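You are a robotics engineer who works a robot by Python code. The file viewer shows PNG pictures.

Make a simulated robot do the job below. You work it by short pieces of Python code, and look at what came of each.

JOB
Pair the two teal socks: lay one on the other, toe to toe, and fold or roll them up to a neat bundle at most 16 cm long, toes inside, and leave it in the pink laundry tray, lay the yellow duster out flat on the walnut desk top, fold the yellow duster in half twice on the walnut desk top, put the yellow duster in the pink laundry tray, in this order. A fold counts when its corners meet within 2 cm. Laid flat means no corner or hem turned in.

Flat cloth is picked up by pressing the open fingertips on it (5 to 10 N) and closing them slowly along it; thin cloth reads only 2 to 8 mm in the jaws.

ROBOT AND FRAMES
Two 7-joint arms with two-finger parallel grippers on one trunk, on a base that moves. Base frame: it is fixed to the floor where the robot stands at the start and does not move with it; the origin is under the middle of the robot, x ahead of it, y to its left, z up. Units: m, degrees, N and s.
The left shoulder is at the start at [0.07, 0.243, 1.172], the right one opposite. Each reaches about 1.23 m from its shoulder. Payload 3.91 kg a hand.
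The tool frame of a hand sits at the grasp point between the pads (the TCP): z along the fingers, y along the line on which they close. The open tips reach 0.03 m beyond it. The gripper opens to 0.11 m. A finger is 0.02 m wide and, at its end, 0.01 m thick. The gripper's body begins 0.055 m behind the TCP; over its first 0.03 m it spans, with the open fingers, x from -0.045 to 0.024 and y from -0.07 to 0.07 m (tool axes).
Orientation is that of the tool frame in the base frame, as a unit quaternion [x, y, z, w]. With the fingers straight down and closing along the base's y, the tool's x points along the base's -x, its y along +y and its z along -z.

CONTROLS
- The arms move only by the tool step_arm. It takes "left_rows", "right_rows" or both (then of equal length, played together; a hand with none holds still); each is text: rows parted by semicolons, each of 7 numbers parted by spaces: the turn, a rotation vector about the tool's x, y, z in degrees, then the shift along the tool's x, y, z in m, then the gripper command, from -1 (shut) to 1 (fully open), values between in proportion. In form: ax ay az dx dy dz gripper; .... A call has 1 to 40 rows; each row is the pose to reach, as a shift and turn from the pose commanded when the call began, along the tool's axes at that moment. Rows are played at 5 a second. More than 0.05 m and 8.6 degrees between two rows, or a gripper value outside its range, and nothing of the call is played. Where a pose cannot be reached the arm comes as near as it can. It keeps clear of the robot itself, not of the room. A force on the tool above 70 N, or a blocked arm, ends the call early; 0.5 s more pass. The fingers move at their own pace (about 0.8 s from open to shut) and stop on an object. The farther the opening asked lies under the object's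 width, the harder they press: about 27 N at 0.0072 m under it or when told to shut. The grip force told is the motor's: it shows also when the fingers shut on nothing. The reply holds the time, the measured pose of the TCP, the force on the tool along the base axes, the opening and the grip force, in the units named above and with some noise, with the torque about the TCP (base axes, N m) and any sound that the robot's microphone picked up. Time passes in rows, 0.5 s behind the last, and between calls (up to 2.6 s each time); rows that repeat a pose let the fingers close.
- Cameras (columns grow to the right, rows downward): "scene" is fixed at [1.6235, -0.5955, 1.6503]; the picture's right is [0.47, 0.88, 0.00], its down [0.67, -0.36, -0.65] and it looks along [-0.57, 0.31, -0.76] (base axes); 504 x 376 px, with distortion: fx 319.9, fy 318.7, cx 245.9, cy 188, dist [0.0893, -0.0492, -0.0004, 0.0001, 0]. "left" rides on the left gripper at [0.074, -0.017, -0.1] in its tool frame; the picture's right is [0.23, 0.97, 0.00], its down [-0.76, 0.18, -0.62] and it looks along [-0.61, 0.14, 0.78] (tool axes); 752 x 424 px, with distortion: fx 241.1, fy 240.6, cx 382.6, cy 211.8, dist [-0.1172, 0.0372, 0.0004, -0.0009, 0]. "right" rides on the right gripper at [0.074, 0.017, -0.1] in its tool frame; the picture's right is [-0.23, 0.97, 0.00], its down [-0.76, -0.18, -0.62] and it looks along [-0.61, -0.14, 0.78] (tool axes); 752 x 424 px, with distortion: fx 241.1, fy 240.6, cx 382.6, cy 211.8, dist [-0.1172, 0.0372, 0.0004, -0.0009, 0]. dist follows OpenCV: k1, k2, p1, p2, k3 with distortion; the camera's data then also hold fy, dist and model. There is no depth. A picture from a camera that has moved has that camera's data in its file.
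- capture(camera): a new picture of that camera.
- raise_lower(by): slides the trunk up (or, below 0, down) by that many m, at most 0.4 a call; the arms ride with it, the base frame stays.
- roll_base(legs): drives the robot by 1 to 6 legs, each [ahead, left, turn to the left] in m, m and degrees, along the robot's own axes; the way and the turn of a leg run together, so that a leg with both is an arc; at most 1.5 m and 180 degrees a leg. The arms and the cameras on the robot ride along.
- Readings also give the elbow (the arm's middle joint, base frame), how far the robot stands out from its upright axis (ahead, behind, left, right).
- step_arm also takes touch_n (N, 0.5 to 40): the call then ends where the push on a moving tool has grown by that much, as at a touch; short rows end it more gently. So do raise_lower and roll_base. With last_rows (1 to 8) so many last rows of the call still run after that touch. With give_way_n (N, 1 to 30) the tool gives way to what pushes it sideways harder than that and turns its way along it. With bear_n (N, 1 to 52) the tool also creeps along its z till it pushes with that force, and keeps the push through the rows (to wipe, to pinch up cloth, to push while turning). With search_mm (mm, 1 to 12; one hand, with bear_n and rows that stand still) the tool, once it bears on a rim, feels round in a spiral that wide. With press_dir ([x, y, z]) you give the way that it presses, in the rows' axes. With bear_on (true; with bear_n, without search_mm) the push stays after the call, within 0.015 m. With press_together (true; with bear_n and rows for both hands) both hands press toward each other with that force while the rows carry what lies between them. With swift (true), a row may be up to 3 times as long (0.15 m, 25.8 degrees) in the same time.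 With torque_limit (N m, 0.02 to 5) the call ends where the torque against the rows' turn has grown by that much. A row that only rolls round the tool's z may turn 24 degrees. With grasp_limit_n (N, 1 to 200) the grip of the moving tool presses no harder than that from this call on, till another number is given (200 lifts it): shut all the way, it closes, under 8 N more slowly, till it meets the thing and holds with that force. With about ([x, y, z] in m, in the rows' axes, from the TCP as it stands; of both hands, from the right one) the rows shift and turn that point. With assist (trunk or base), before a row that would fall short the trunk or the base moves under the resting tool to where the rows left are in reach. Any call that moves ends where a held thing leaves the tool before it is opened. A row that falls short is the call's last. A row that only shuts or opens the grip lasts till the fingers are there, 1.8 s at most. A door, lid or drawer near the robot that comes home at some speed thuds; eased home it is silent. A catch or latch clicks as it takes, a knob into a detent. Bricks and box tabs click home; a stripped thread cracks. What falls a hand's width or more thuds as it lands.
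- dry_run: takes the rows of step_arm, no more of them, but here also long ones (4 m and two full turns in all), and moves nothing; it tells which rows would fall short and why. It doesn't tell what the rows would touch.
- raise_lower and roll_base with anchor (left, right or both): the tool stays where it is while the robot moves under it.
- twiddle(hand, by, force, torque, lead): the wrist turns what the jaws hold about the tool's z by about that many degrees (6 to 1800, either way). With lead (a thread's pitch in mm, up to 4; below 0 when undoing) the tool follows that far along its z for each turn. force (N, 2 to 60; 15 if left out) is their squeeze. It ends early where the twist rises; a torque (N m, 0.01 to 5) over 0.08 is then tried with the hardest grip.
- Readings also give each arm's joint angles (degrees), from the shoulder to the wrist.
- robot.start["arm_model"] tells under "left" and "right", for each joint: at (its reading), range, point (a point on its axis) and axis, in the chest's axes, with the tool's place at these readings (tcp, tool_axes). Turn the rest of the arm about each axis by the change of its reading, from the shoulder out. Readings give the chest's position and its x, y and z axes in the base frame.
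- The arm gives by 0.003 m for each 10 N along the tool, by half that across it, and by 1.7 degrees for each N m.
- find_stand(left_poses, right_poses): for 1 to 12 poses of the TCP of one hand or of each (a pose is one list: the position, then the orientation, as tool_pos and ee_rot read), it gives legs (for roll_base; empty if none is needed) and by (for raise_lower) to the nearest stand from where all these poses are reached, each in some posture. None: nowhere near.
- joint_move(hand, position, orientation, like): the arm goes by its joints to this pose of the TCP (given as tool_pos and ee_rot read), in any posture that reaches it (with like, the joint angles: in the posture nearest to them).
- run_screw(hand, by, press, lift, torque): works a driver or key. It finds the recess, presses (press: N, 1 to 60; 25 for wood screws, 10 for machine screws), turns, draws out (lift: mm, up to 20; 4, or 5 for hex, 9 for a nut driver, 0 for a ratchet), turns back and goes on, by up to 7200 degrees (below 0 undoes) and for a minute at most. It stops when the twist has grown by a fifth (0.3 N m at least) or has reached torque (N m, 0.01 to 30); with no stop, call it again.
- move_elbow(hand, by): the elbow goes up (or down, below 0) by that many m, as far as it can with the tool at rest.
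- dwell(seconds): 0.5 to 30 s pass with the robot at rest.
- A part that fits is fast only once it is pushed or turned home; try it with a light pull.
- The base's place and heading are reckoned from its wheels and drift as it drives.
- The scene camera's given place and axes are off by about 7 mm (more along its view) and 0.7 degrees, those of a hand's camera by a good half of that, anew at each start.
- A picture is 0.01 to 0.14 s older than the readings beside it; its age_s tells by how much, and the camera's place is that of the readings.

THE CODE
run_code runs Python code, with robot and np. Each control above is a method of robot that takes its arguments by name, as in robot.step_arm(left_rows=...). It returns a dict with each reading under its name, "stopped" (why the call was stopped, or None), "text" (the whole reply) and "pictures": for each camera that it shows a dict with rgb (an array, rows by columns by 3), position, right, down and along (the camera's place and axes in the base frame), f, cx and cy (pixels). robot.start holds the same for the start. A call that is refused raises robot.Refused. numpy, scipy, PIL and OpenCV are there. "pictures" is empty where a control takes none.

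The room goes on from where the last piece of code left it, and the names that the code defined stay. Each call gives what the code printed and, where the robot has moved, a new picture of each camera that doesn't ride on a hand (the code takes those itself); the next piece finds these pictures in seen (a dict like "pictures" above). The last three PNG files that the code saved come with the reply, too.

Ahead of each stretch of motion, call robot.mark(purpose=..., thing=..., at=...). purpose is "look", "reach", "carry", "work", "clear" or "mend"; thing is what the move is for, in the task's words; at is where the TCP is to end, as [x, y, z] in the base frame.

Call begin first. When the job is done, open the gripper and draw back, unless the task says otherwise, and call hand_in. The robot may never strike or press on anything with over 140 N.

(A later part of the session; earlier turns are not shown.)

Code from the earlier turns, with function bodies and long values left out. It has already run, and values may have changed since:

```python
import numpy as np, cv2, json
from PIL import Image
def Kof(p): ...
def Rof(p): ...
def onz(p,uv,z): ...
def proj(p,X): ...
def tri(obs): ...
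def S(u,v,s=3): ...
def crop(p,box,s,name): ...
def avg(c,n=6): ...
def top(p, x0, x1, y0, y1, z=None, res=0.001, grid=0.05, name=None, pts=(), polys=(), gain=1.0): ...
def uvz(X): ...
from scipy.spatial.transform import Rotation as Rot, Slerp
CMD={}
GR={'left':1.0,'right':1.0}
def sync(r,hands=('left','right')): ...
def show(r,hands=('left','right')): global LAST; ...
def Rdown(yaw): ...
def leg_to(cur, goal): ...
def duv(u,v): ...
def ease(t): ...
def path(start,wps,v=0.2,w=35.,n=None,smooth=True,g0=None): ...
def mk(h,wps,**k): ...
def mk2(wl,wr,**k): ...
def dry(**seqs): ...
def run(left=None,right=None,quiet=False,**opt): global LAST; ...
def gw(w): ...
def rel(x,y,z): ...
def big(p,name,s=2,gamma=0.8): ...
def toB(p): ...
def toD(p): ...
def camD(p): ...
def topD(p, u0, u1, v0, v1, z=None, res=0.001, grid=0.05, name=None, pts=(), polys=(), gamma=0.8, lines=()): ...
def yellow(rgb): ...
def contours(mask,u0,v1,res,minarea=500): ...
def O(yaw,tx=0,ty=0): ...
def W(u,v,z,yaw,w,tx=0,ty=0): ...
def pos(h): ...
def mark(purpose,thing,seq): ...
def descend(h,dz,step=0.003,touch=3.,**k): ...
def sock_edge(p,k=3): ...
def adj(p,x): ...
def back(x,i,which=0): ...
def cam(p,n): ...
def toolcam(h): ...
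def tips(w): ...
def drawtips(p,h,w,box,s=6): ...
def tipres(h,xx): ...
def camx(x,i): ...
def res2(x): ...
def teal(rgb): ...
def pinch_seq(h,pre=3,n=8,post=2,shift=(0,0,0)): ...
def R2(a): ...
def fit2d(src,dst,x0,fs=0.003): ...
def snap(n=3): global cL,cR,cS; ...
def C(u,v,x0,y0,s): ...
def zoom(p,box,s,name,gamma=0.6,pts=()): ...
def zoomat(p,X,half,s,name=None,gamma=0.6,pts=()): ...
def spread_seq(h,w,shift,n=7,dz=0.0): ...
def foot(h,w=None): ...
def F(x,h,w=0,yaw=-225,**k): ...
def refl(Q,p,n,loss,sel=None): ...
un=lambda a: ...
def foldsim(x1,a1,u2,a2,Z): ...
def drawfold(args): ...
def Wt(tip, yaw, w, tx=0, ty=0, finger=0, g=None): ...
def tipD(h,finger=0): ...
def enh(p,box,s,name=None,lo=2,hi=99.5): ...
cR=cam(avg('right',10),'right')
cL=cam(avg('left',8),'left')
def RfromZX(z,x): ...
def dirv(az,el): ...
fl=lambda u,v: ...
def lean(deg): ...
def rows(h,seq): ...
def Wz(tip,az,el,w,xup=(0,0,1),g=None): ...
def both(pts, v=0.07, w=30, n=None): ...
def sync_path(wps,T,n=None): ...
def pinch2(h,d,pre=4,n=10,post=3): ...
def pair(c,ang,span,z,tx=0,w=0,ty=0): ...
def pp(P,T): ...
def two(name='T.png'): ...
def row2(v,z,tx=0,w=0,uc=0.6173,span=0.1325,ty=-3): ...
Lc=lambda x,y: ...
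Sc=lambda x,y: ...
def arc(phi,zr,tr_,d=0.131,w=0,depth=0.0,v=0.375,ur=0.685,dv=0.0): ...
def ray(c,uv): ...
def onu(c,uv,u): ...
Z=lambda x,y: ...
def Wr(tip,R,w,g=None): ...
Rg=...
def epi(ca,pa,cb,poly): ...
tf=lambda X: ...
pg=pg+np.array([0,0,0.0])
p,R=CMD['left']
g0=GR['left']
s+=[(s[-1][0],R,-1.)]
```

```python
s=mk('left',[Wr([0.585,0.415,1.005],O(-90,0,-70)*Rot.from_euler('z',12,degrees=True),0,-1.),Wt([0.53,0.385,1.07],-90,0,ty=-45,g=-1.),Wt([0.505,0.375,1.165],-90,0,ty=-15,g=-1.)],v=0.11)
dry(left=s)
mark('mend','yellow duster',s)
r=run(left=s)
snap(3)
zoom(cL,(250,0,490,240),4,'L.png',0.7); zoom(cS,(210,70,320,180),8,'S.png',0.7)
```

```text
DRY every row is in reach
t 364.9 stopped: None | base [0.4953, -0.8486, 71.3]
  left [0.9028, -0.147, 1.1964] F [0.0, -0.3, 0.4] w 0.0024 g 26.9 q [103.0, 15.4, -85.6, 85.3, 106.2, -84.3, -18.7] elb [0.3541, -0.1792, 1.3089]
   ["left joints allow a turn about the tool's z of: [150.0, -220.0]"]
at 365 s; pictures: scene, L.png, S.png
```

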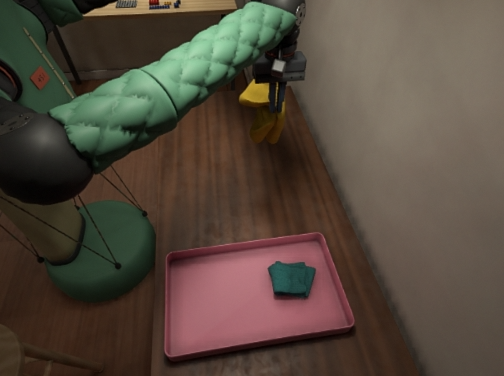

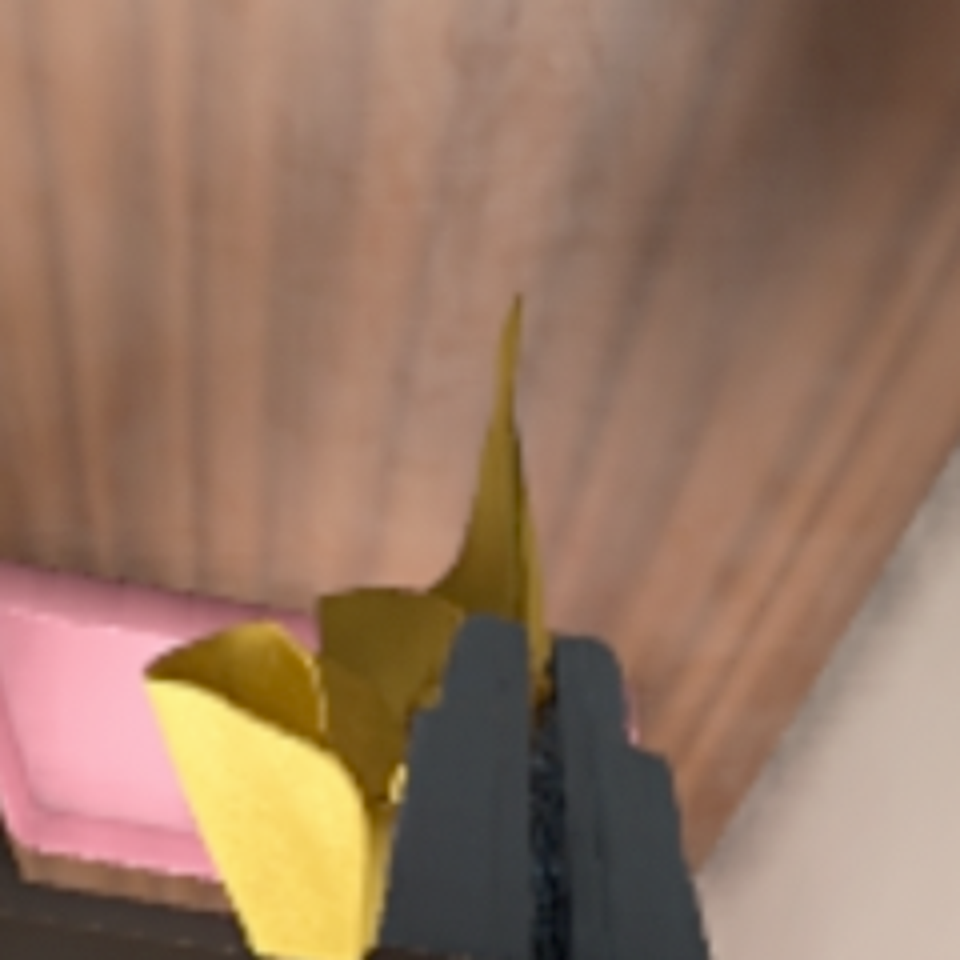

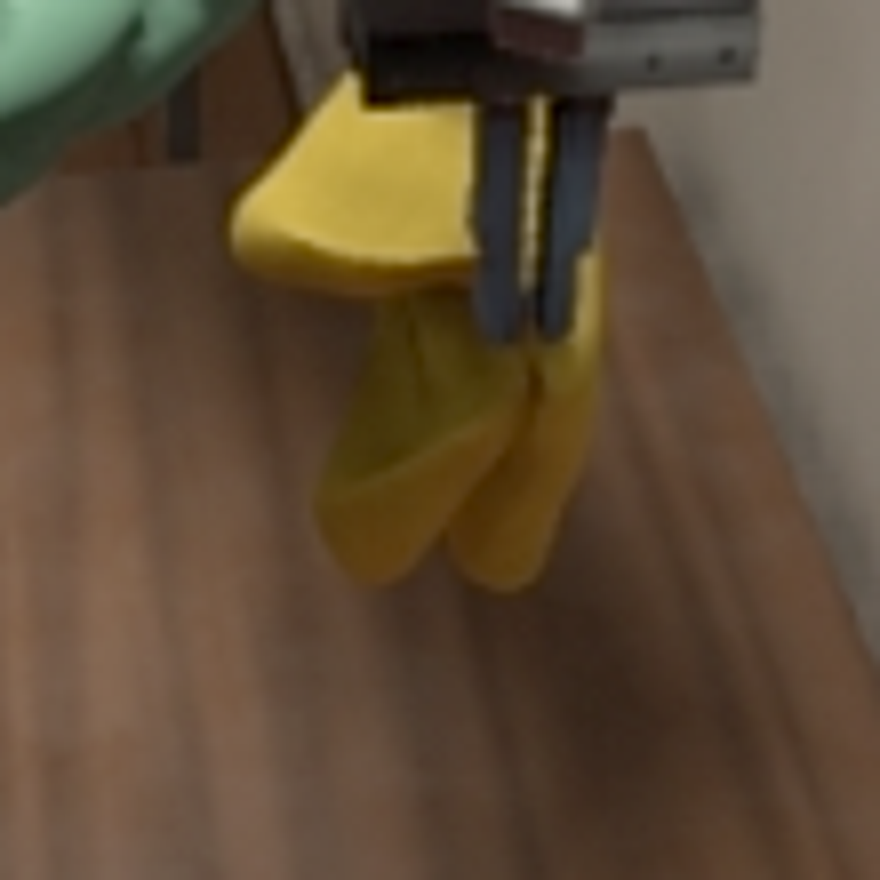

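```python
snap(8)
zoom(cL,(270,120,410,260),7,'L.png',0.55); zoom(cR,(290,40,490,260),4,'R.png',0.6); zoom(cS,(220,60,310,150),10,'S.png',0.7)
print(tipD('left'),cL['position'])
```

```text
[0.5075266  0.37769089 1.16739457] [0.40498092 0.3606986  1.27542604]
at 366 s; pictures: L.png, R.png, S.png
```

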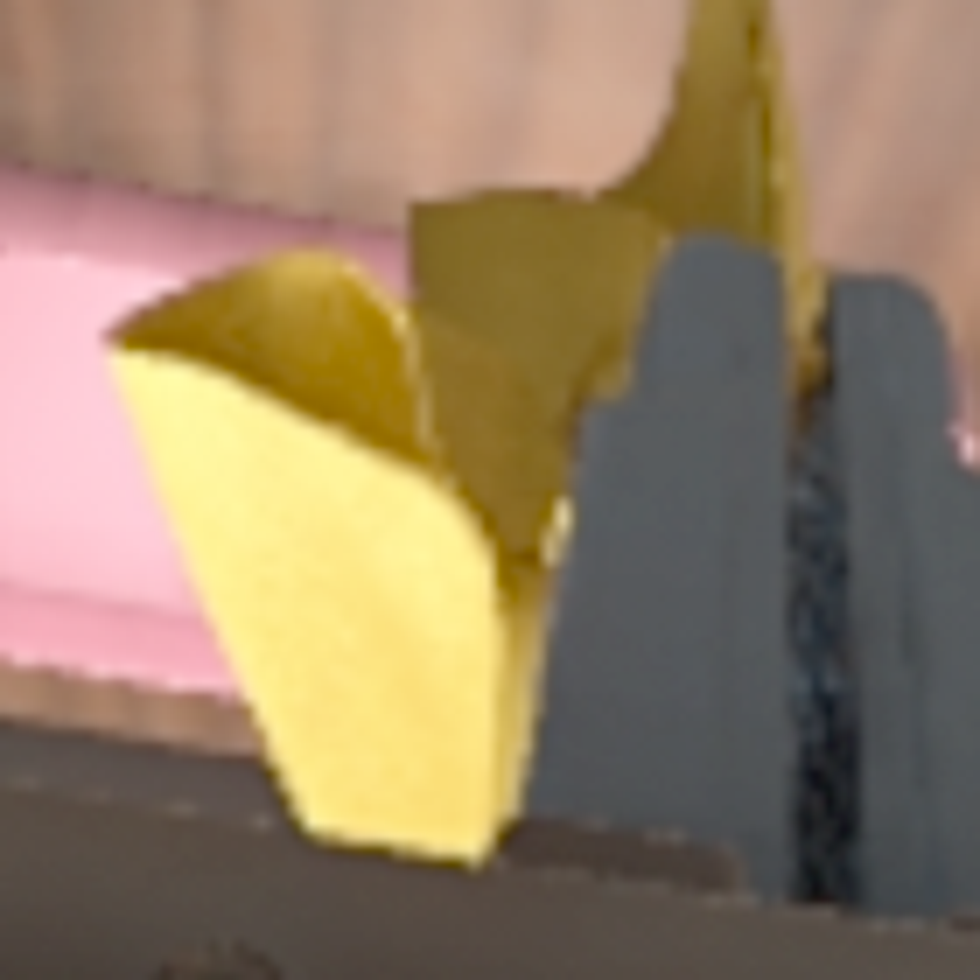

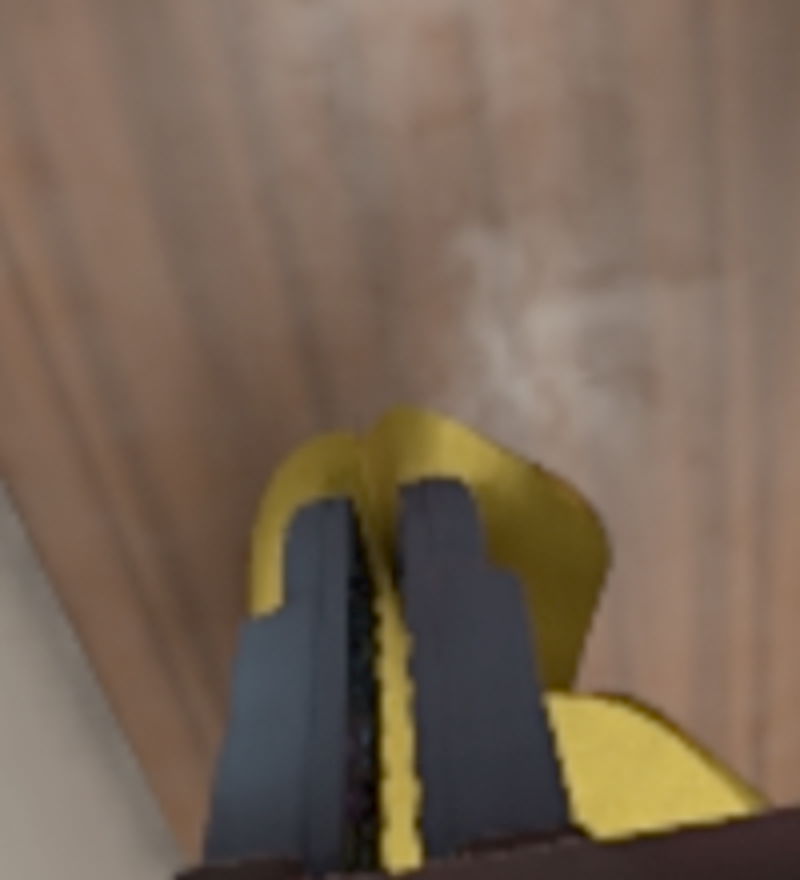

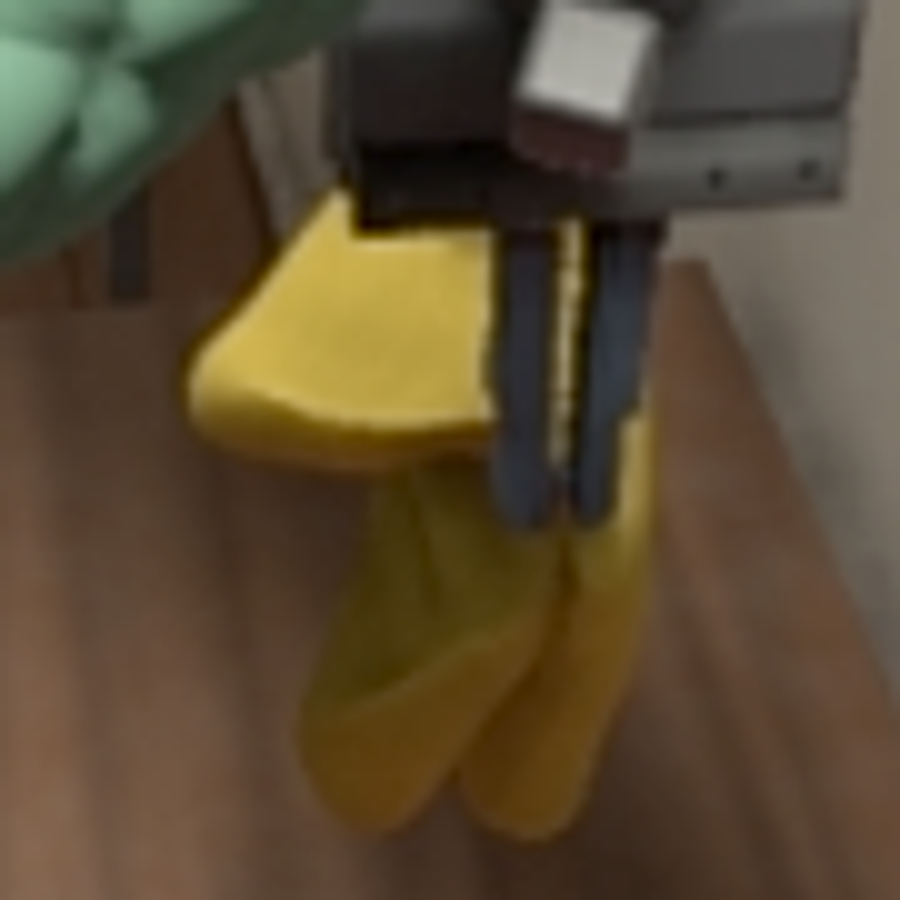

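```python
wl=[Wt([0.505,0.375,1.18],-90,0,ty=-13,g=-1.),Wt([0.485,0.36,1.225],-90,0,ty=-7,g=-1.),Wt([0.45,0.33,1.275],-90,0,ty=0,g=-1.),Wt([0.45,0.33,1.275],-90,0,ty=0,g=-1.)]
wr=[Wt([0.683,0.375,1.163],-270,0.035,ty=4),Wt([0.705,0.37,1.16],-270,0.05,ty=-10),Wt([0.70,0.345,1.07],-270,0.05,ty=-38),Wt([0.66,0.33,0.98],-270,0.05,ty=-58)]
q=sync_path(dict(left=wl,right=wr),[0,0.6,1.3,2.4,3.4])
dry(**q)
robot.mark(purpose='mend',thing='yellow duster',at=list(q['right'][-1][0]))
r=run(**q)
```

```text
DRY every row is in reach
t 369.9 stopped: None | base [0.4954, -0.8486, 71.3]
  left [0.8453, -0.1737, 1.3064] F [0.2, -1.6, 0.5] w 0.0024 g 26.9 q [113.0, 15.3, -86.3, 85.3, 111.1, -100.9, -17.5] elb [0.3442, -0.2046, 1.3955]
  right [1.0633, -0.2527, 0.9924] F [0.0, 0.3, -0.4] w 0.05 g 0.1 q [88.5, 69.2, -97.0, 101.5, -35.0, 57.8, 100.7] elb [1.29, -0.8051, 1.1732]
   ["left joints allow a turn about the tool's z of: [150.0, -220.0]", "right joints allow a turn about the tool's z of: [90.0, -290.0]"]
at 370 s; pictures: scene
```

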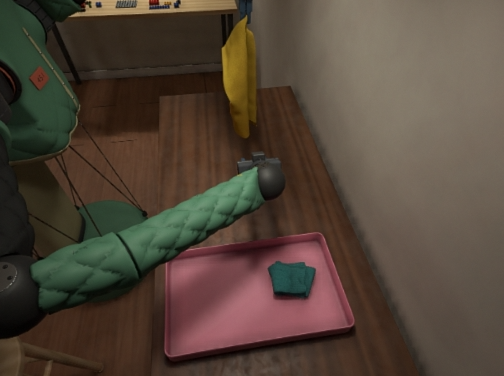

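```python
snap(3)
zoom(cL,(280,60,480,240),5,'L.png',0.6); big(cR,'R.png',2,0.7); zoom(cS,(170,0,330,190),5,'S.png',0.7)
print(tipD('left'),tipD('right'))
```

```text
[0.45419673 0.33358277 1.2764003 ] [0.66066169 0.33053833 0.97662338]
at 372 s; pictures: L.png, R.png, S.png
```

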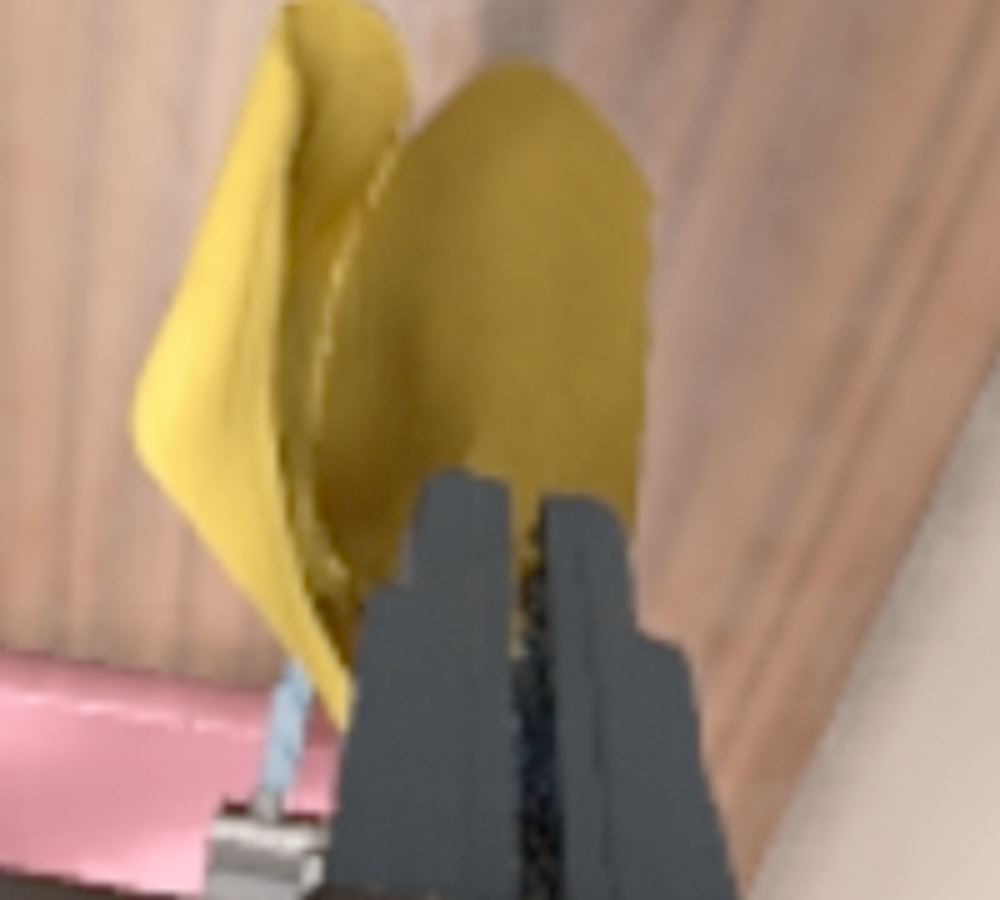

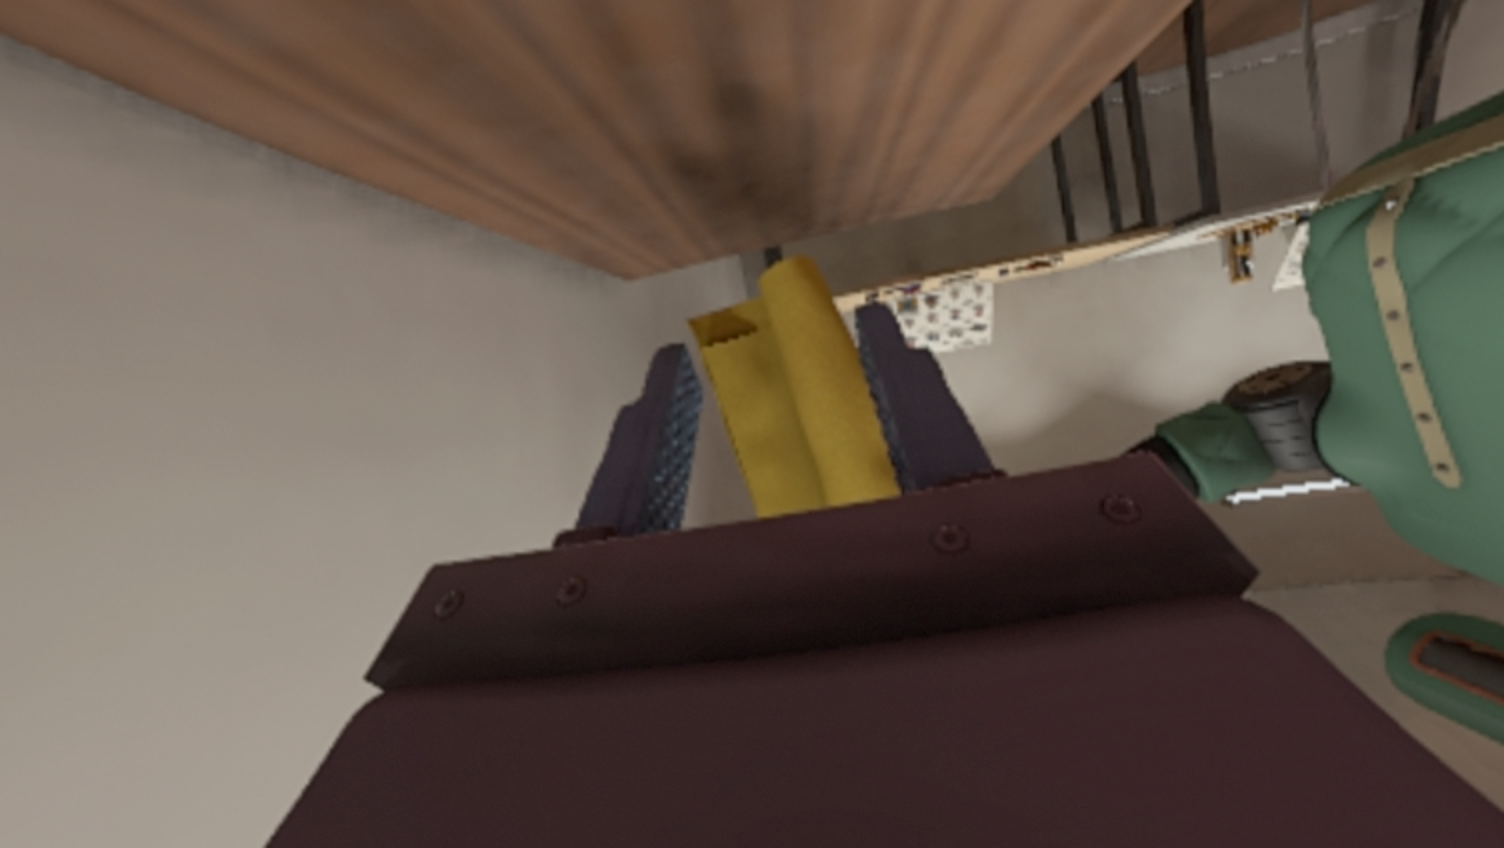

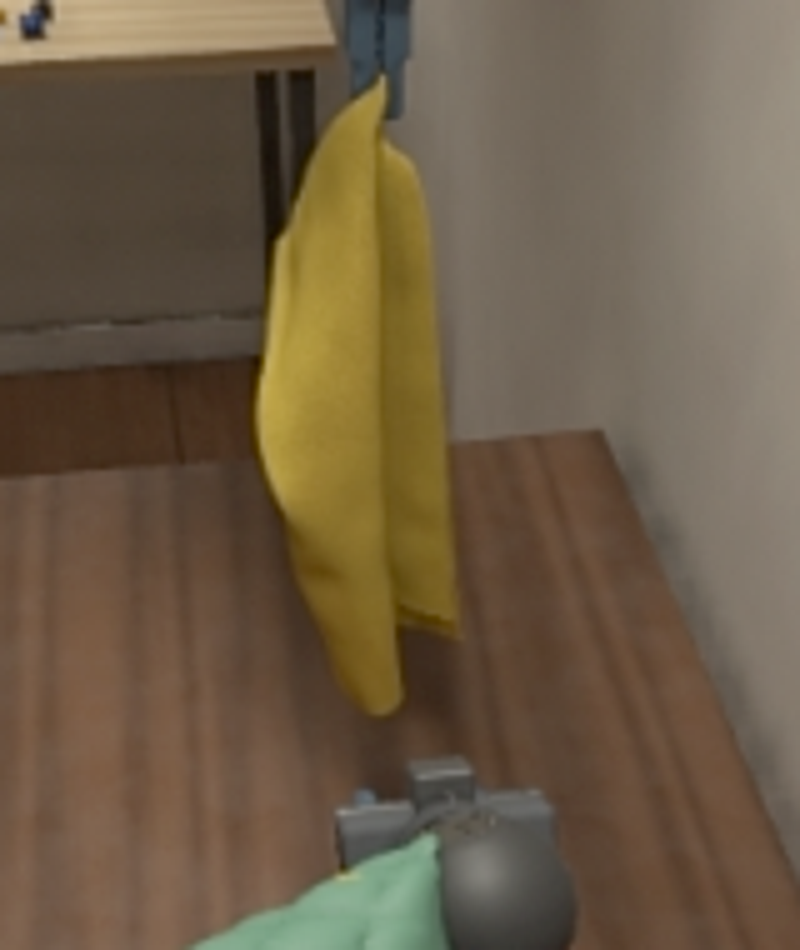

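```python
snap(10)
print(tri([(cR,S(688,318,2)),(cS,C(460,640,170,0,5))]),tri([(cR,S(795,257,2)),(cS,C(380,715,170,0,5))]))
zoom(cS,(220,0,275,60),16,'S.png',0.7); zoom(cL,(320,120,420,220),10,'L.png',0.5); zoom(cR,(330,110,440,220),9,'R.png',0.6)
```

```text
(array([0.46523883, 0.39570992, 0.93244381]), [0.007128795923207912, 0.007128795923208145]) (array([0.51666752, 0.32187838, 0.91849223]), [0.0041929607996712874, 0.004192960799671439])
at 375 s; pictures: S.png, L.png, R.png
```

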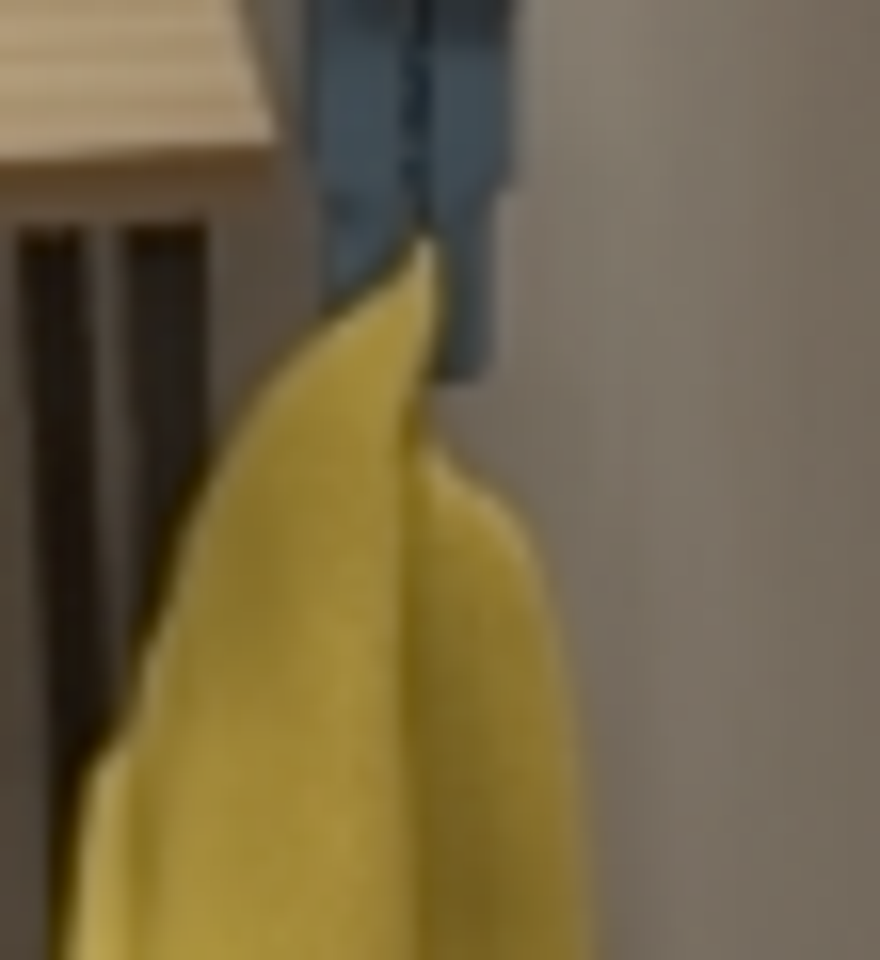

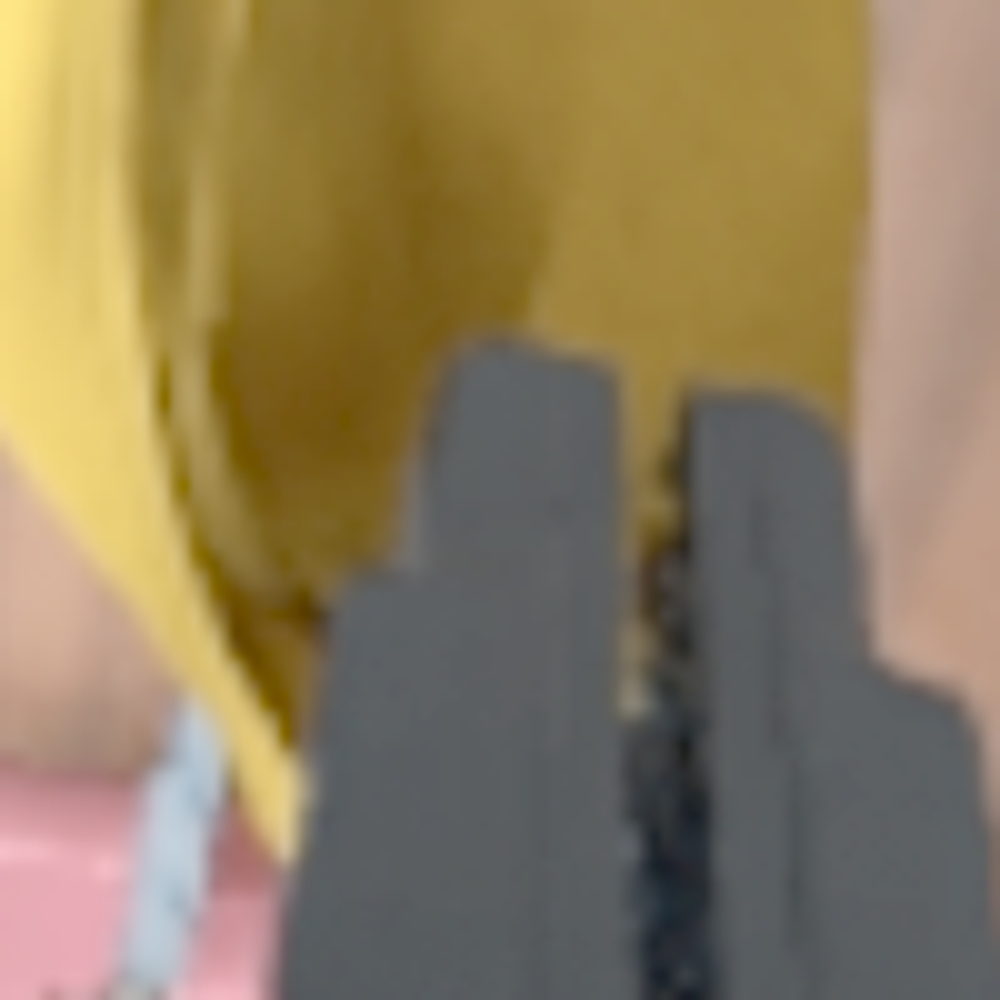

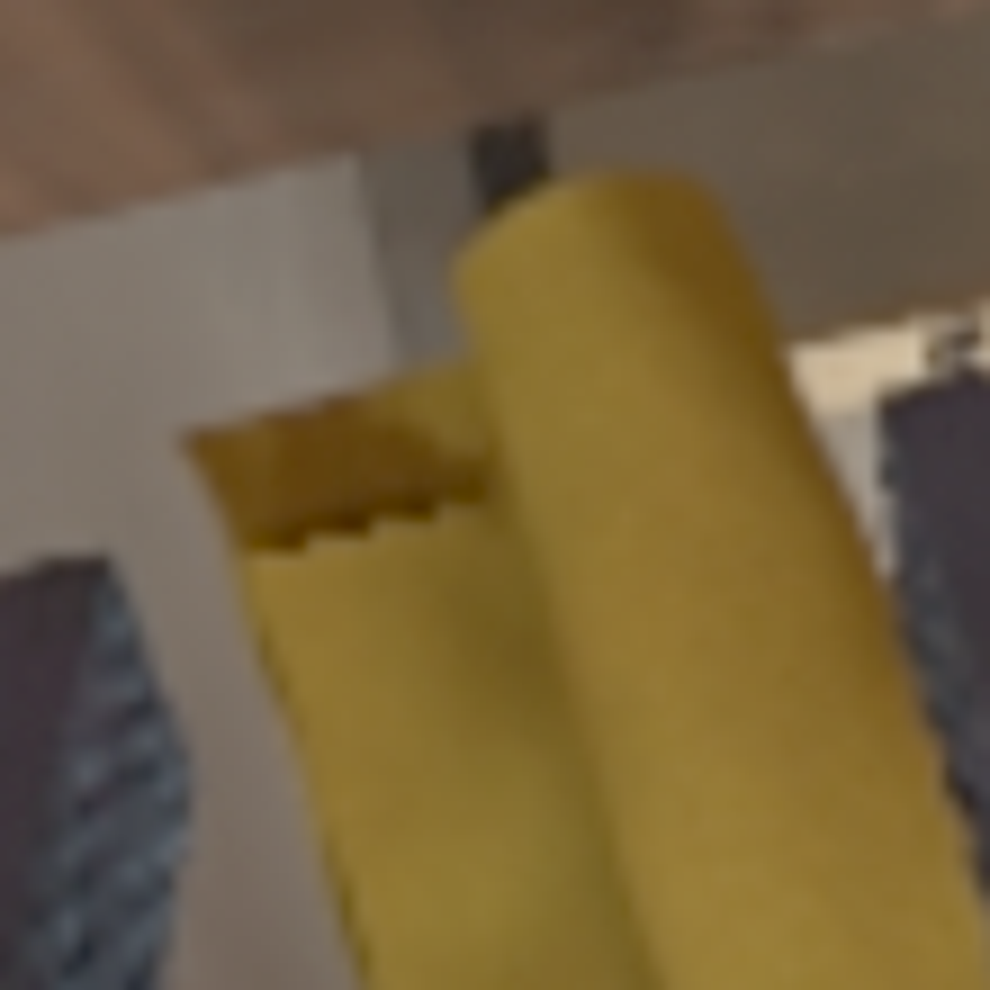

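```python
wl=[Wt([0.45,0.335,1.29],-135,0,g=-1.),Wt([0.45,0.34,1.30],-180,0,g=-1.)]
wr=[Wt([0.635,0.33,0.965],-270,0.045,ty=-70),Wt([0.60,0.33,0.95],-270,0.04,ty=-80)]
q=sync_path(dict(left=wl,right=wr),[0,1.5,3.0])
dry(**q)
robot.mark(purpose='mend',thing='yellow duster',at=list(q['right'][-1][0]))
r=run(**q)
```

```text
DRY every row is in reach
t 380.5 stopped: None | base [0.4954, -0.8486, 71.3]
  left [0.8454, -0.1656, 1.3308] F [0.3, -0.2, -0.3] w 0.0024 g 26.9 q [112.7, 14.5, -83.8, 82.6, 110.4, -103.6, -108.4] elb [0.3577, -0.2072, 1.3935]
  right [1.0104, -0.2342, 0.9499] F [0.1, 0.8, -0.4] w 0.04 g 0.0 q [73.3, 65.6, -89.4, 99.5, -12.0, 53.7, 80.5] elb [1.2775, -0.7811, 1.1104]
   ["left joints allow a turn about the tool's z of: [60.0, -310.0]", "right joints allow a turn about the tool's z of: [120.0, -290.0]"]
at 381 s; pictures: scene
```

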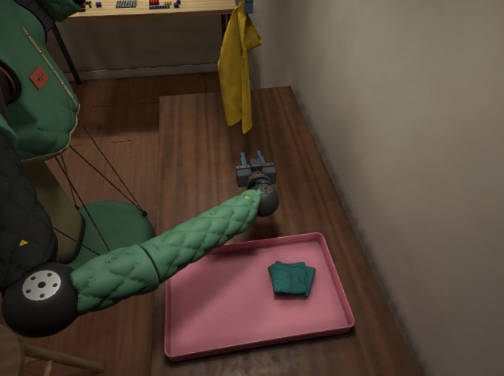

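```python
snap(2)
zoom(cR,(310,100,470,260),6,'R.png',0.6); zoom(cS,(200,60,300,160),9,'S.png',0.7); zoom(cL,(280,40,480,240),5,'L.png',0.6)
print(tipD('left'),tipD('right'))
```

```text
[0.45175925 0.34122728 1.3008    ] [0.60055603 0.33053905 0.94490296]
at 382 s; pictures: R.png, S.png, L.png
```

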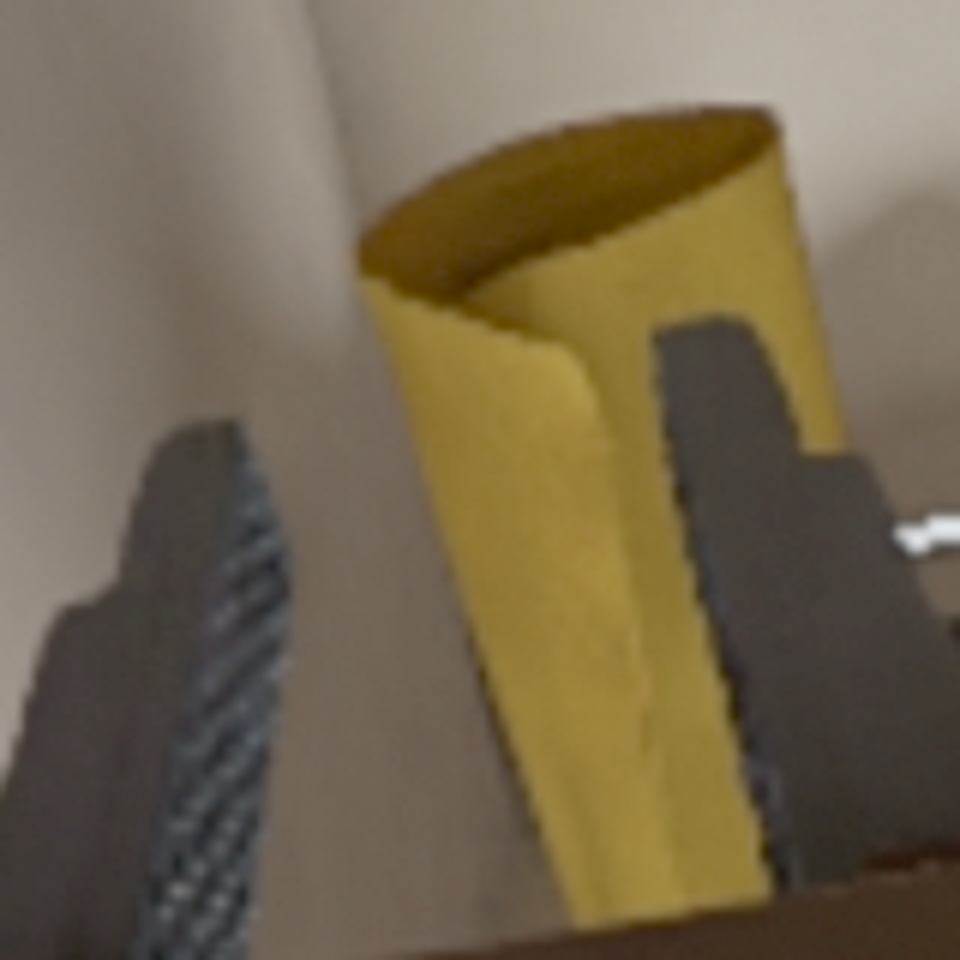

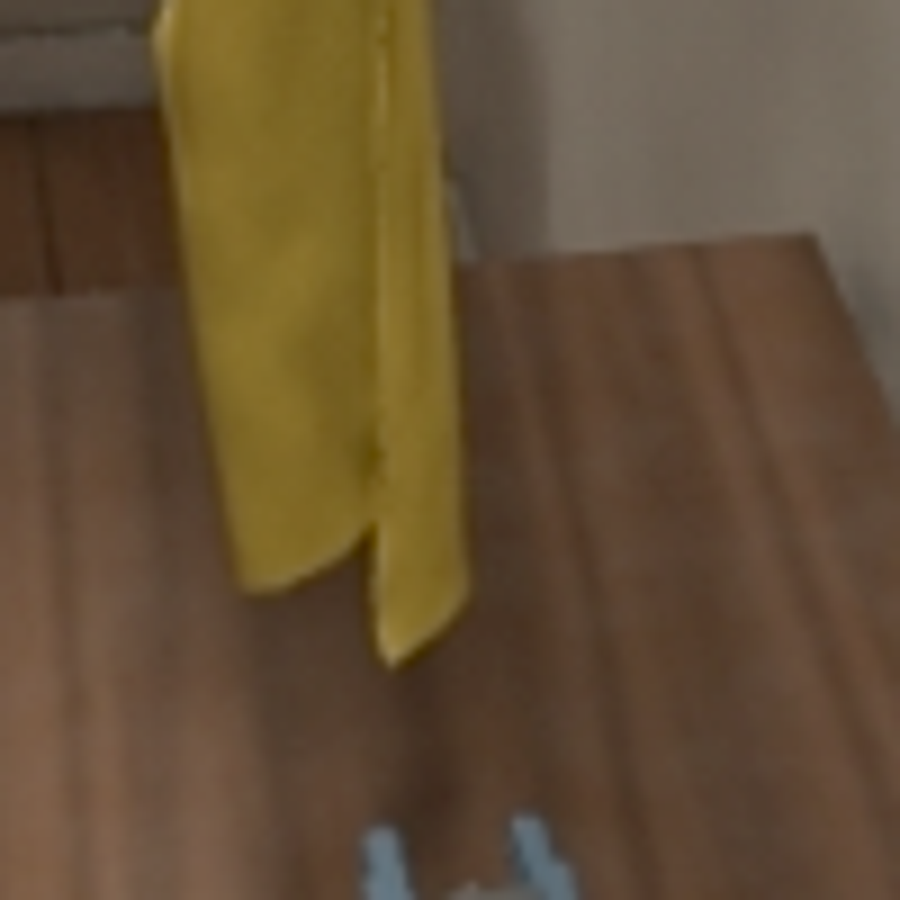

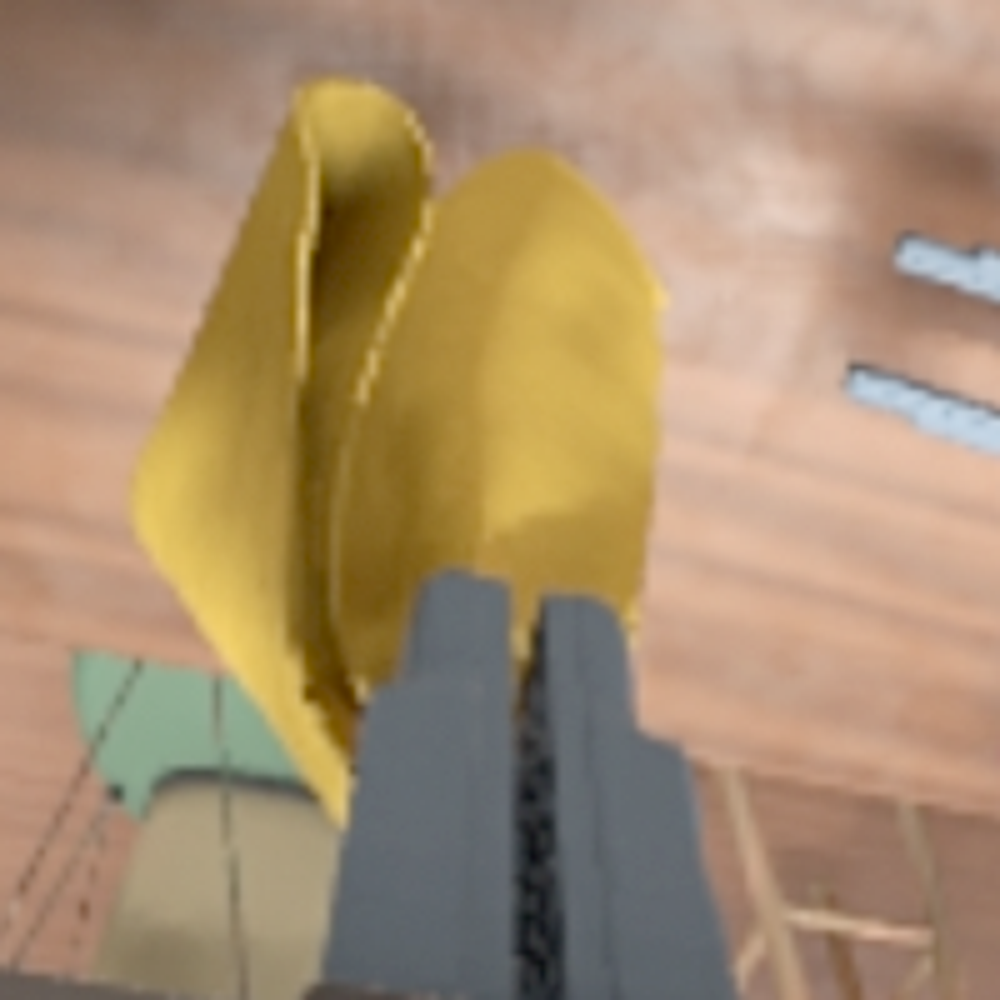

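```python
Rz_=lambda x,y:C(x,y,310,100,6); Sz_=lambda x,y:C(x,y,200,60,9); Lz_=lambda x,y:C(x,y,280,40,5)
print(tri([(cR,Rz_(572,345)),(cS,Sz_(392,668)),(cL,Lz_(668,300))]))
print(tri([(cR,Rz_(572,345)),(cS,Sz_(392,668))]),tri([(cR,Rz_(572,345)),(cL,Lz_(668,300))]))
print(tri([(cR,Rz_(360,265)),(cS,Sz_(468,590)),(cL,Lz_(530,150))]))
print(tri([(cR,Rz_(778,125)),(cS,Sz_(245,588))]))
a=[]
for i in range(4):
    snap(1); 
    zoom(cR,(350,110,450,220),4,'R.png',0.6); a.append(np.array(Image.open('R.png')))
Image.fromarray(np.hstack(a)).save('R.png')
```

```text
(array([0.5199726 , 0.31669436, 0.96069646]), [0.002371619781415657, 0.0007952489313291138, 0.00208667172307947])
(array([0.51917485, 0.31571871, 0.96082907]), [0.0013877916214163496, 0.0013877916214163745]) (array([0.52081811, 0.3163992 , 0.95969627]), [0.0021147498609424813, 0.0021147498609425334])
(array([0.46158159, 0.35342472, 0.95007474]), [0.003361400286508058, 0.0032324854879733885, 0.0029715909957804803])
(array([0.4511772 , 0.26891185, 0.94651363]), [0.0016863511734768622, 0.00168635117347683])
at 382 s; pictures: R.png
```

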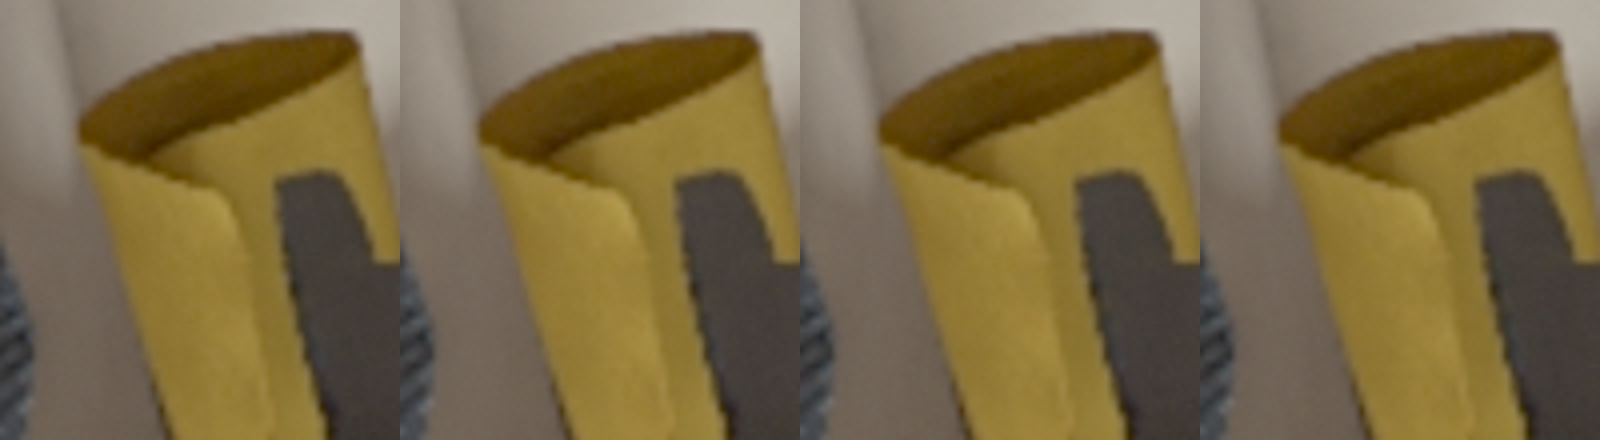

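```python
s=mk('right',[Wt([0.555,0.302,0.960],-297,0.035,ty=-80),Wt([0.527,0.3135,0.9615],-302,0.03,ty=-80),Wt([0.502,0.329,0.9585],-302,0.03,ty=-80)],v=0.055)
dry(right=s)
mark('mend','yellow duster',s)
r=run(right=s)
snap(3)
zoom(cR,(310,100,470,260),6,'R.png',0.6); zoom(cS,(215,100,285,170),12,'S.png',0.7)
print(tipD('right'))
for n,X in [('NR',[0.520,0.3162,0.9605]),('FR',[0.52,0.316,0.981]),('hem',[0.4616,0.3534,0.95]),('tip',tipD('right'))]:
    print(n,np.round((proj(cR,np.array([X],float))[0]-[310,100])*6))
```

```text
DRY every row is in reach
t 384.7 stopped: None | base [0.4954, -0.8487, 71.3]
  right [0.9077, -0.2164, 0.9612] F [-0.4, 0.0, 0.2] w 0.0302 g 0.0 q [69.5, 65.8, -87.8, 119.6, -7.0, 2.8, 81.0] elb [1.2792, -0.785, 1.0966]
   ["right joints allow a turn about the tool's z of: [170.0, -320.0]"]
[0.50218582 0.32933574 0.95613715]
NR [478. 586.]
FR [526. 769.]
hem [460. 290.]
tip [455. 461.]
at 385 s; pictures: scene, R.png, S.png
```

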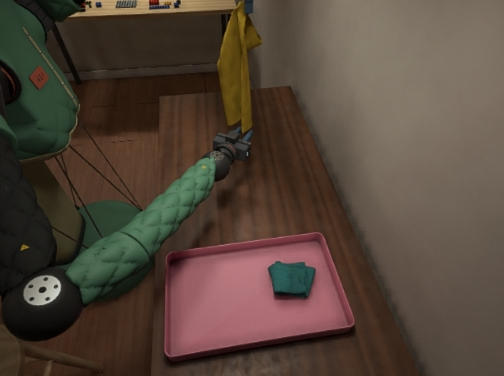

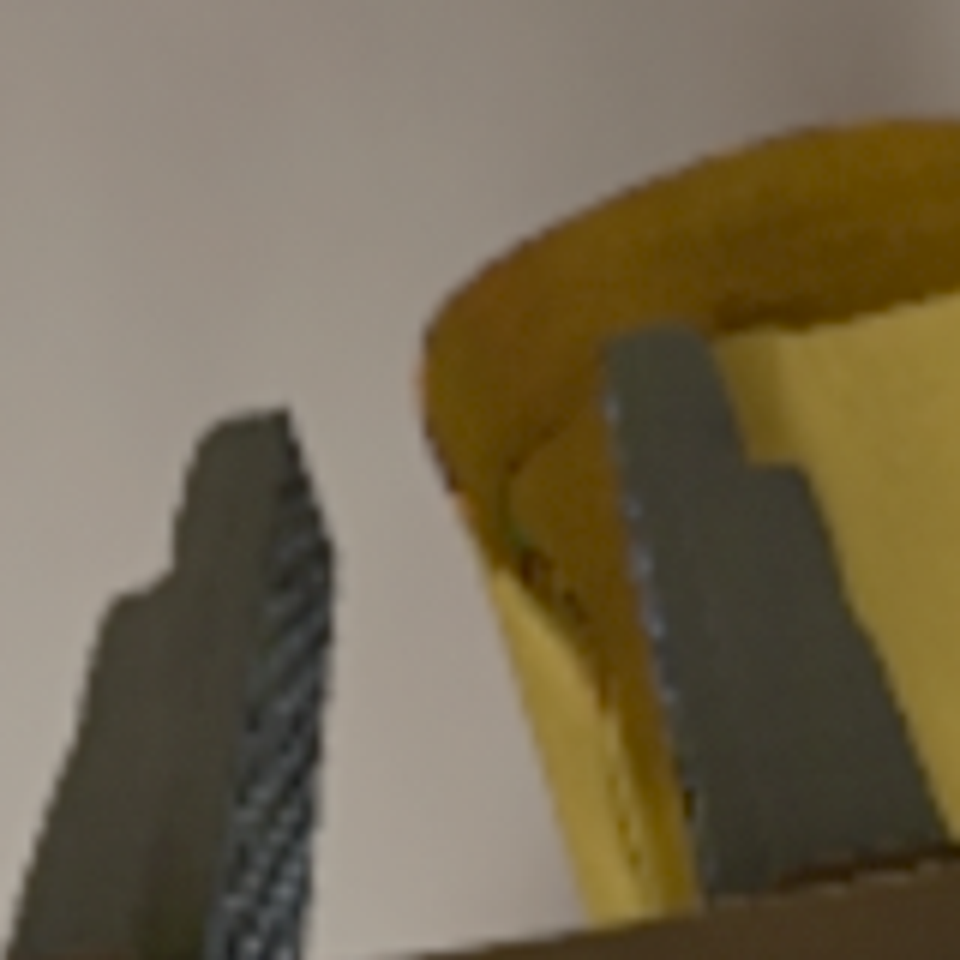

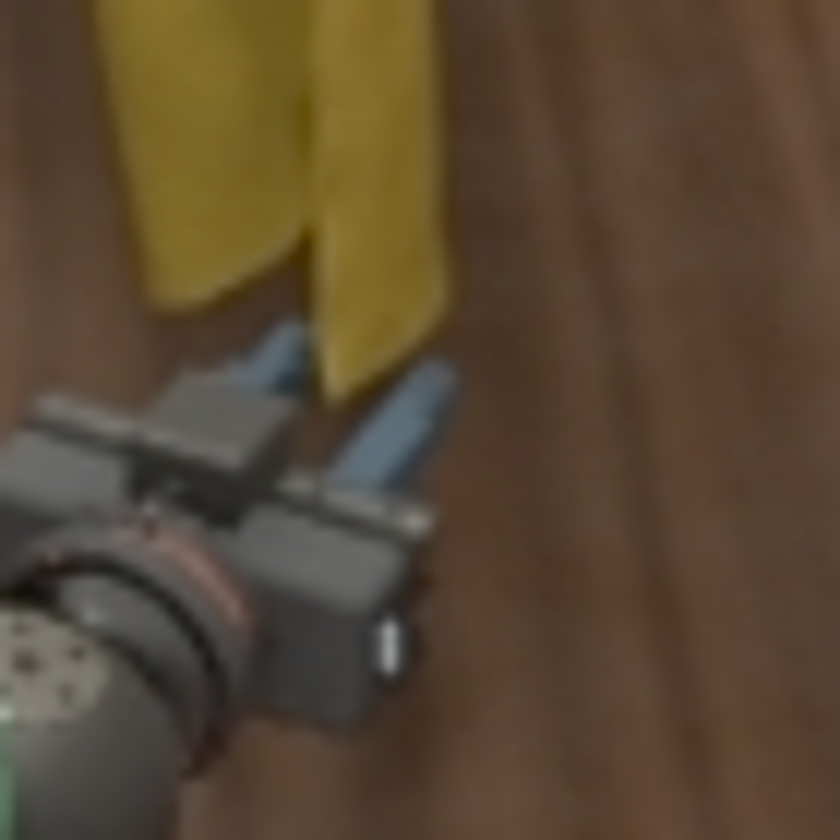

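```python
p,R=CMD['right']; p=p+np.array([0,0,0.002])
s=[(p,R,GR['right']),(p,R,-1.)]
mark('mend','yellow duster',s)
r=run(right=s)
snap(3)
zoom(cR,(310,100,470,260),6,'R.png',0.6); zoom(cS,(215,100,285,170),12,'S.png',0.7)
print(tipD('right'))
```

```text
t 385.6 stopped: None | base [0.4954, -0.8486, 71.3]
  right [0.9061, -0.2164, 0.9621] F [-0.7, -0.2, 0.7] w 0.0018 g 26.8 q [71.1, 65.8, -89.3, 119.7, -7.0, 2.5, 81.4] elb [1.2804, -0.7875, 1.1069]
   ["right joints allow a turn about the tool's z of: [170.0, -320.0]"]
[0.5006936  0.32875948 0.95679236]
at 386 s; pictures: scene, R.png, S.png
```

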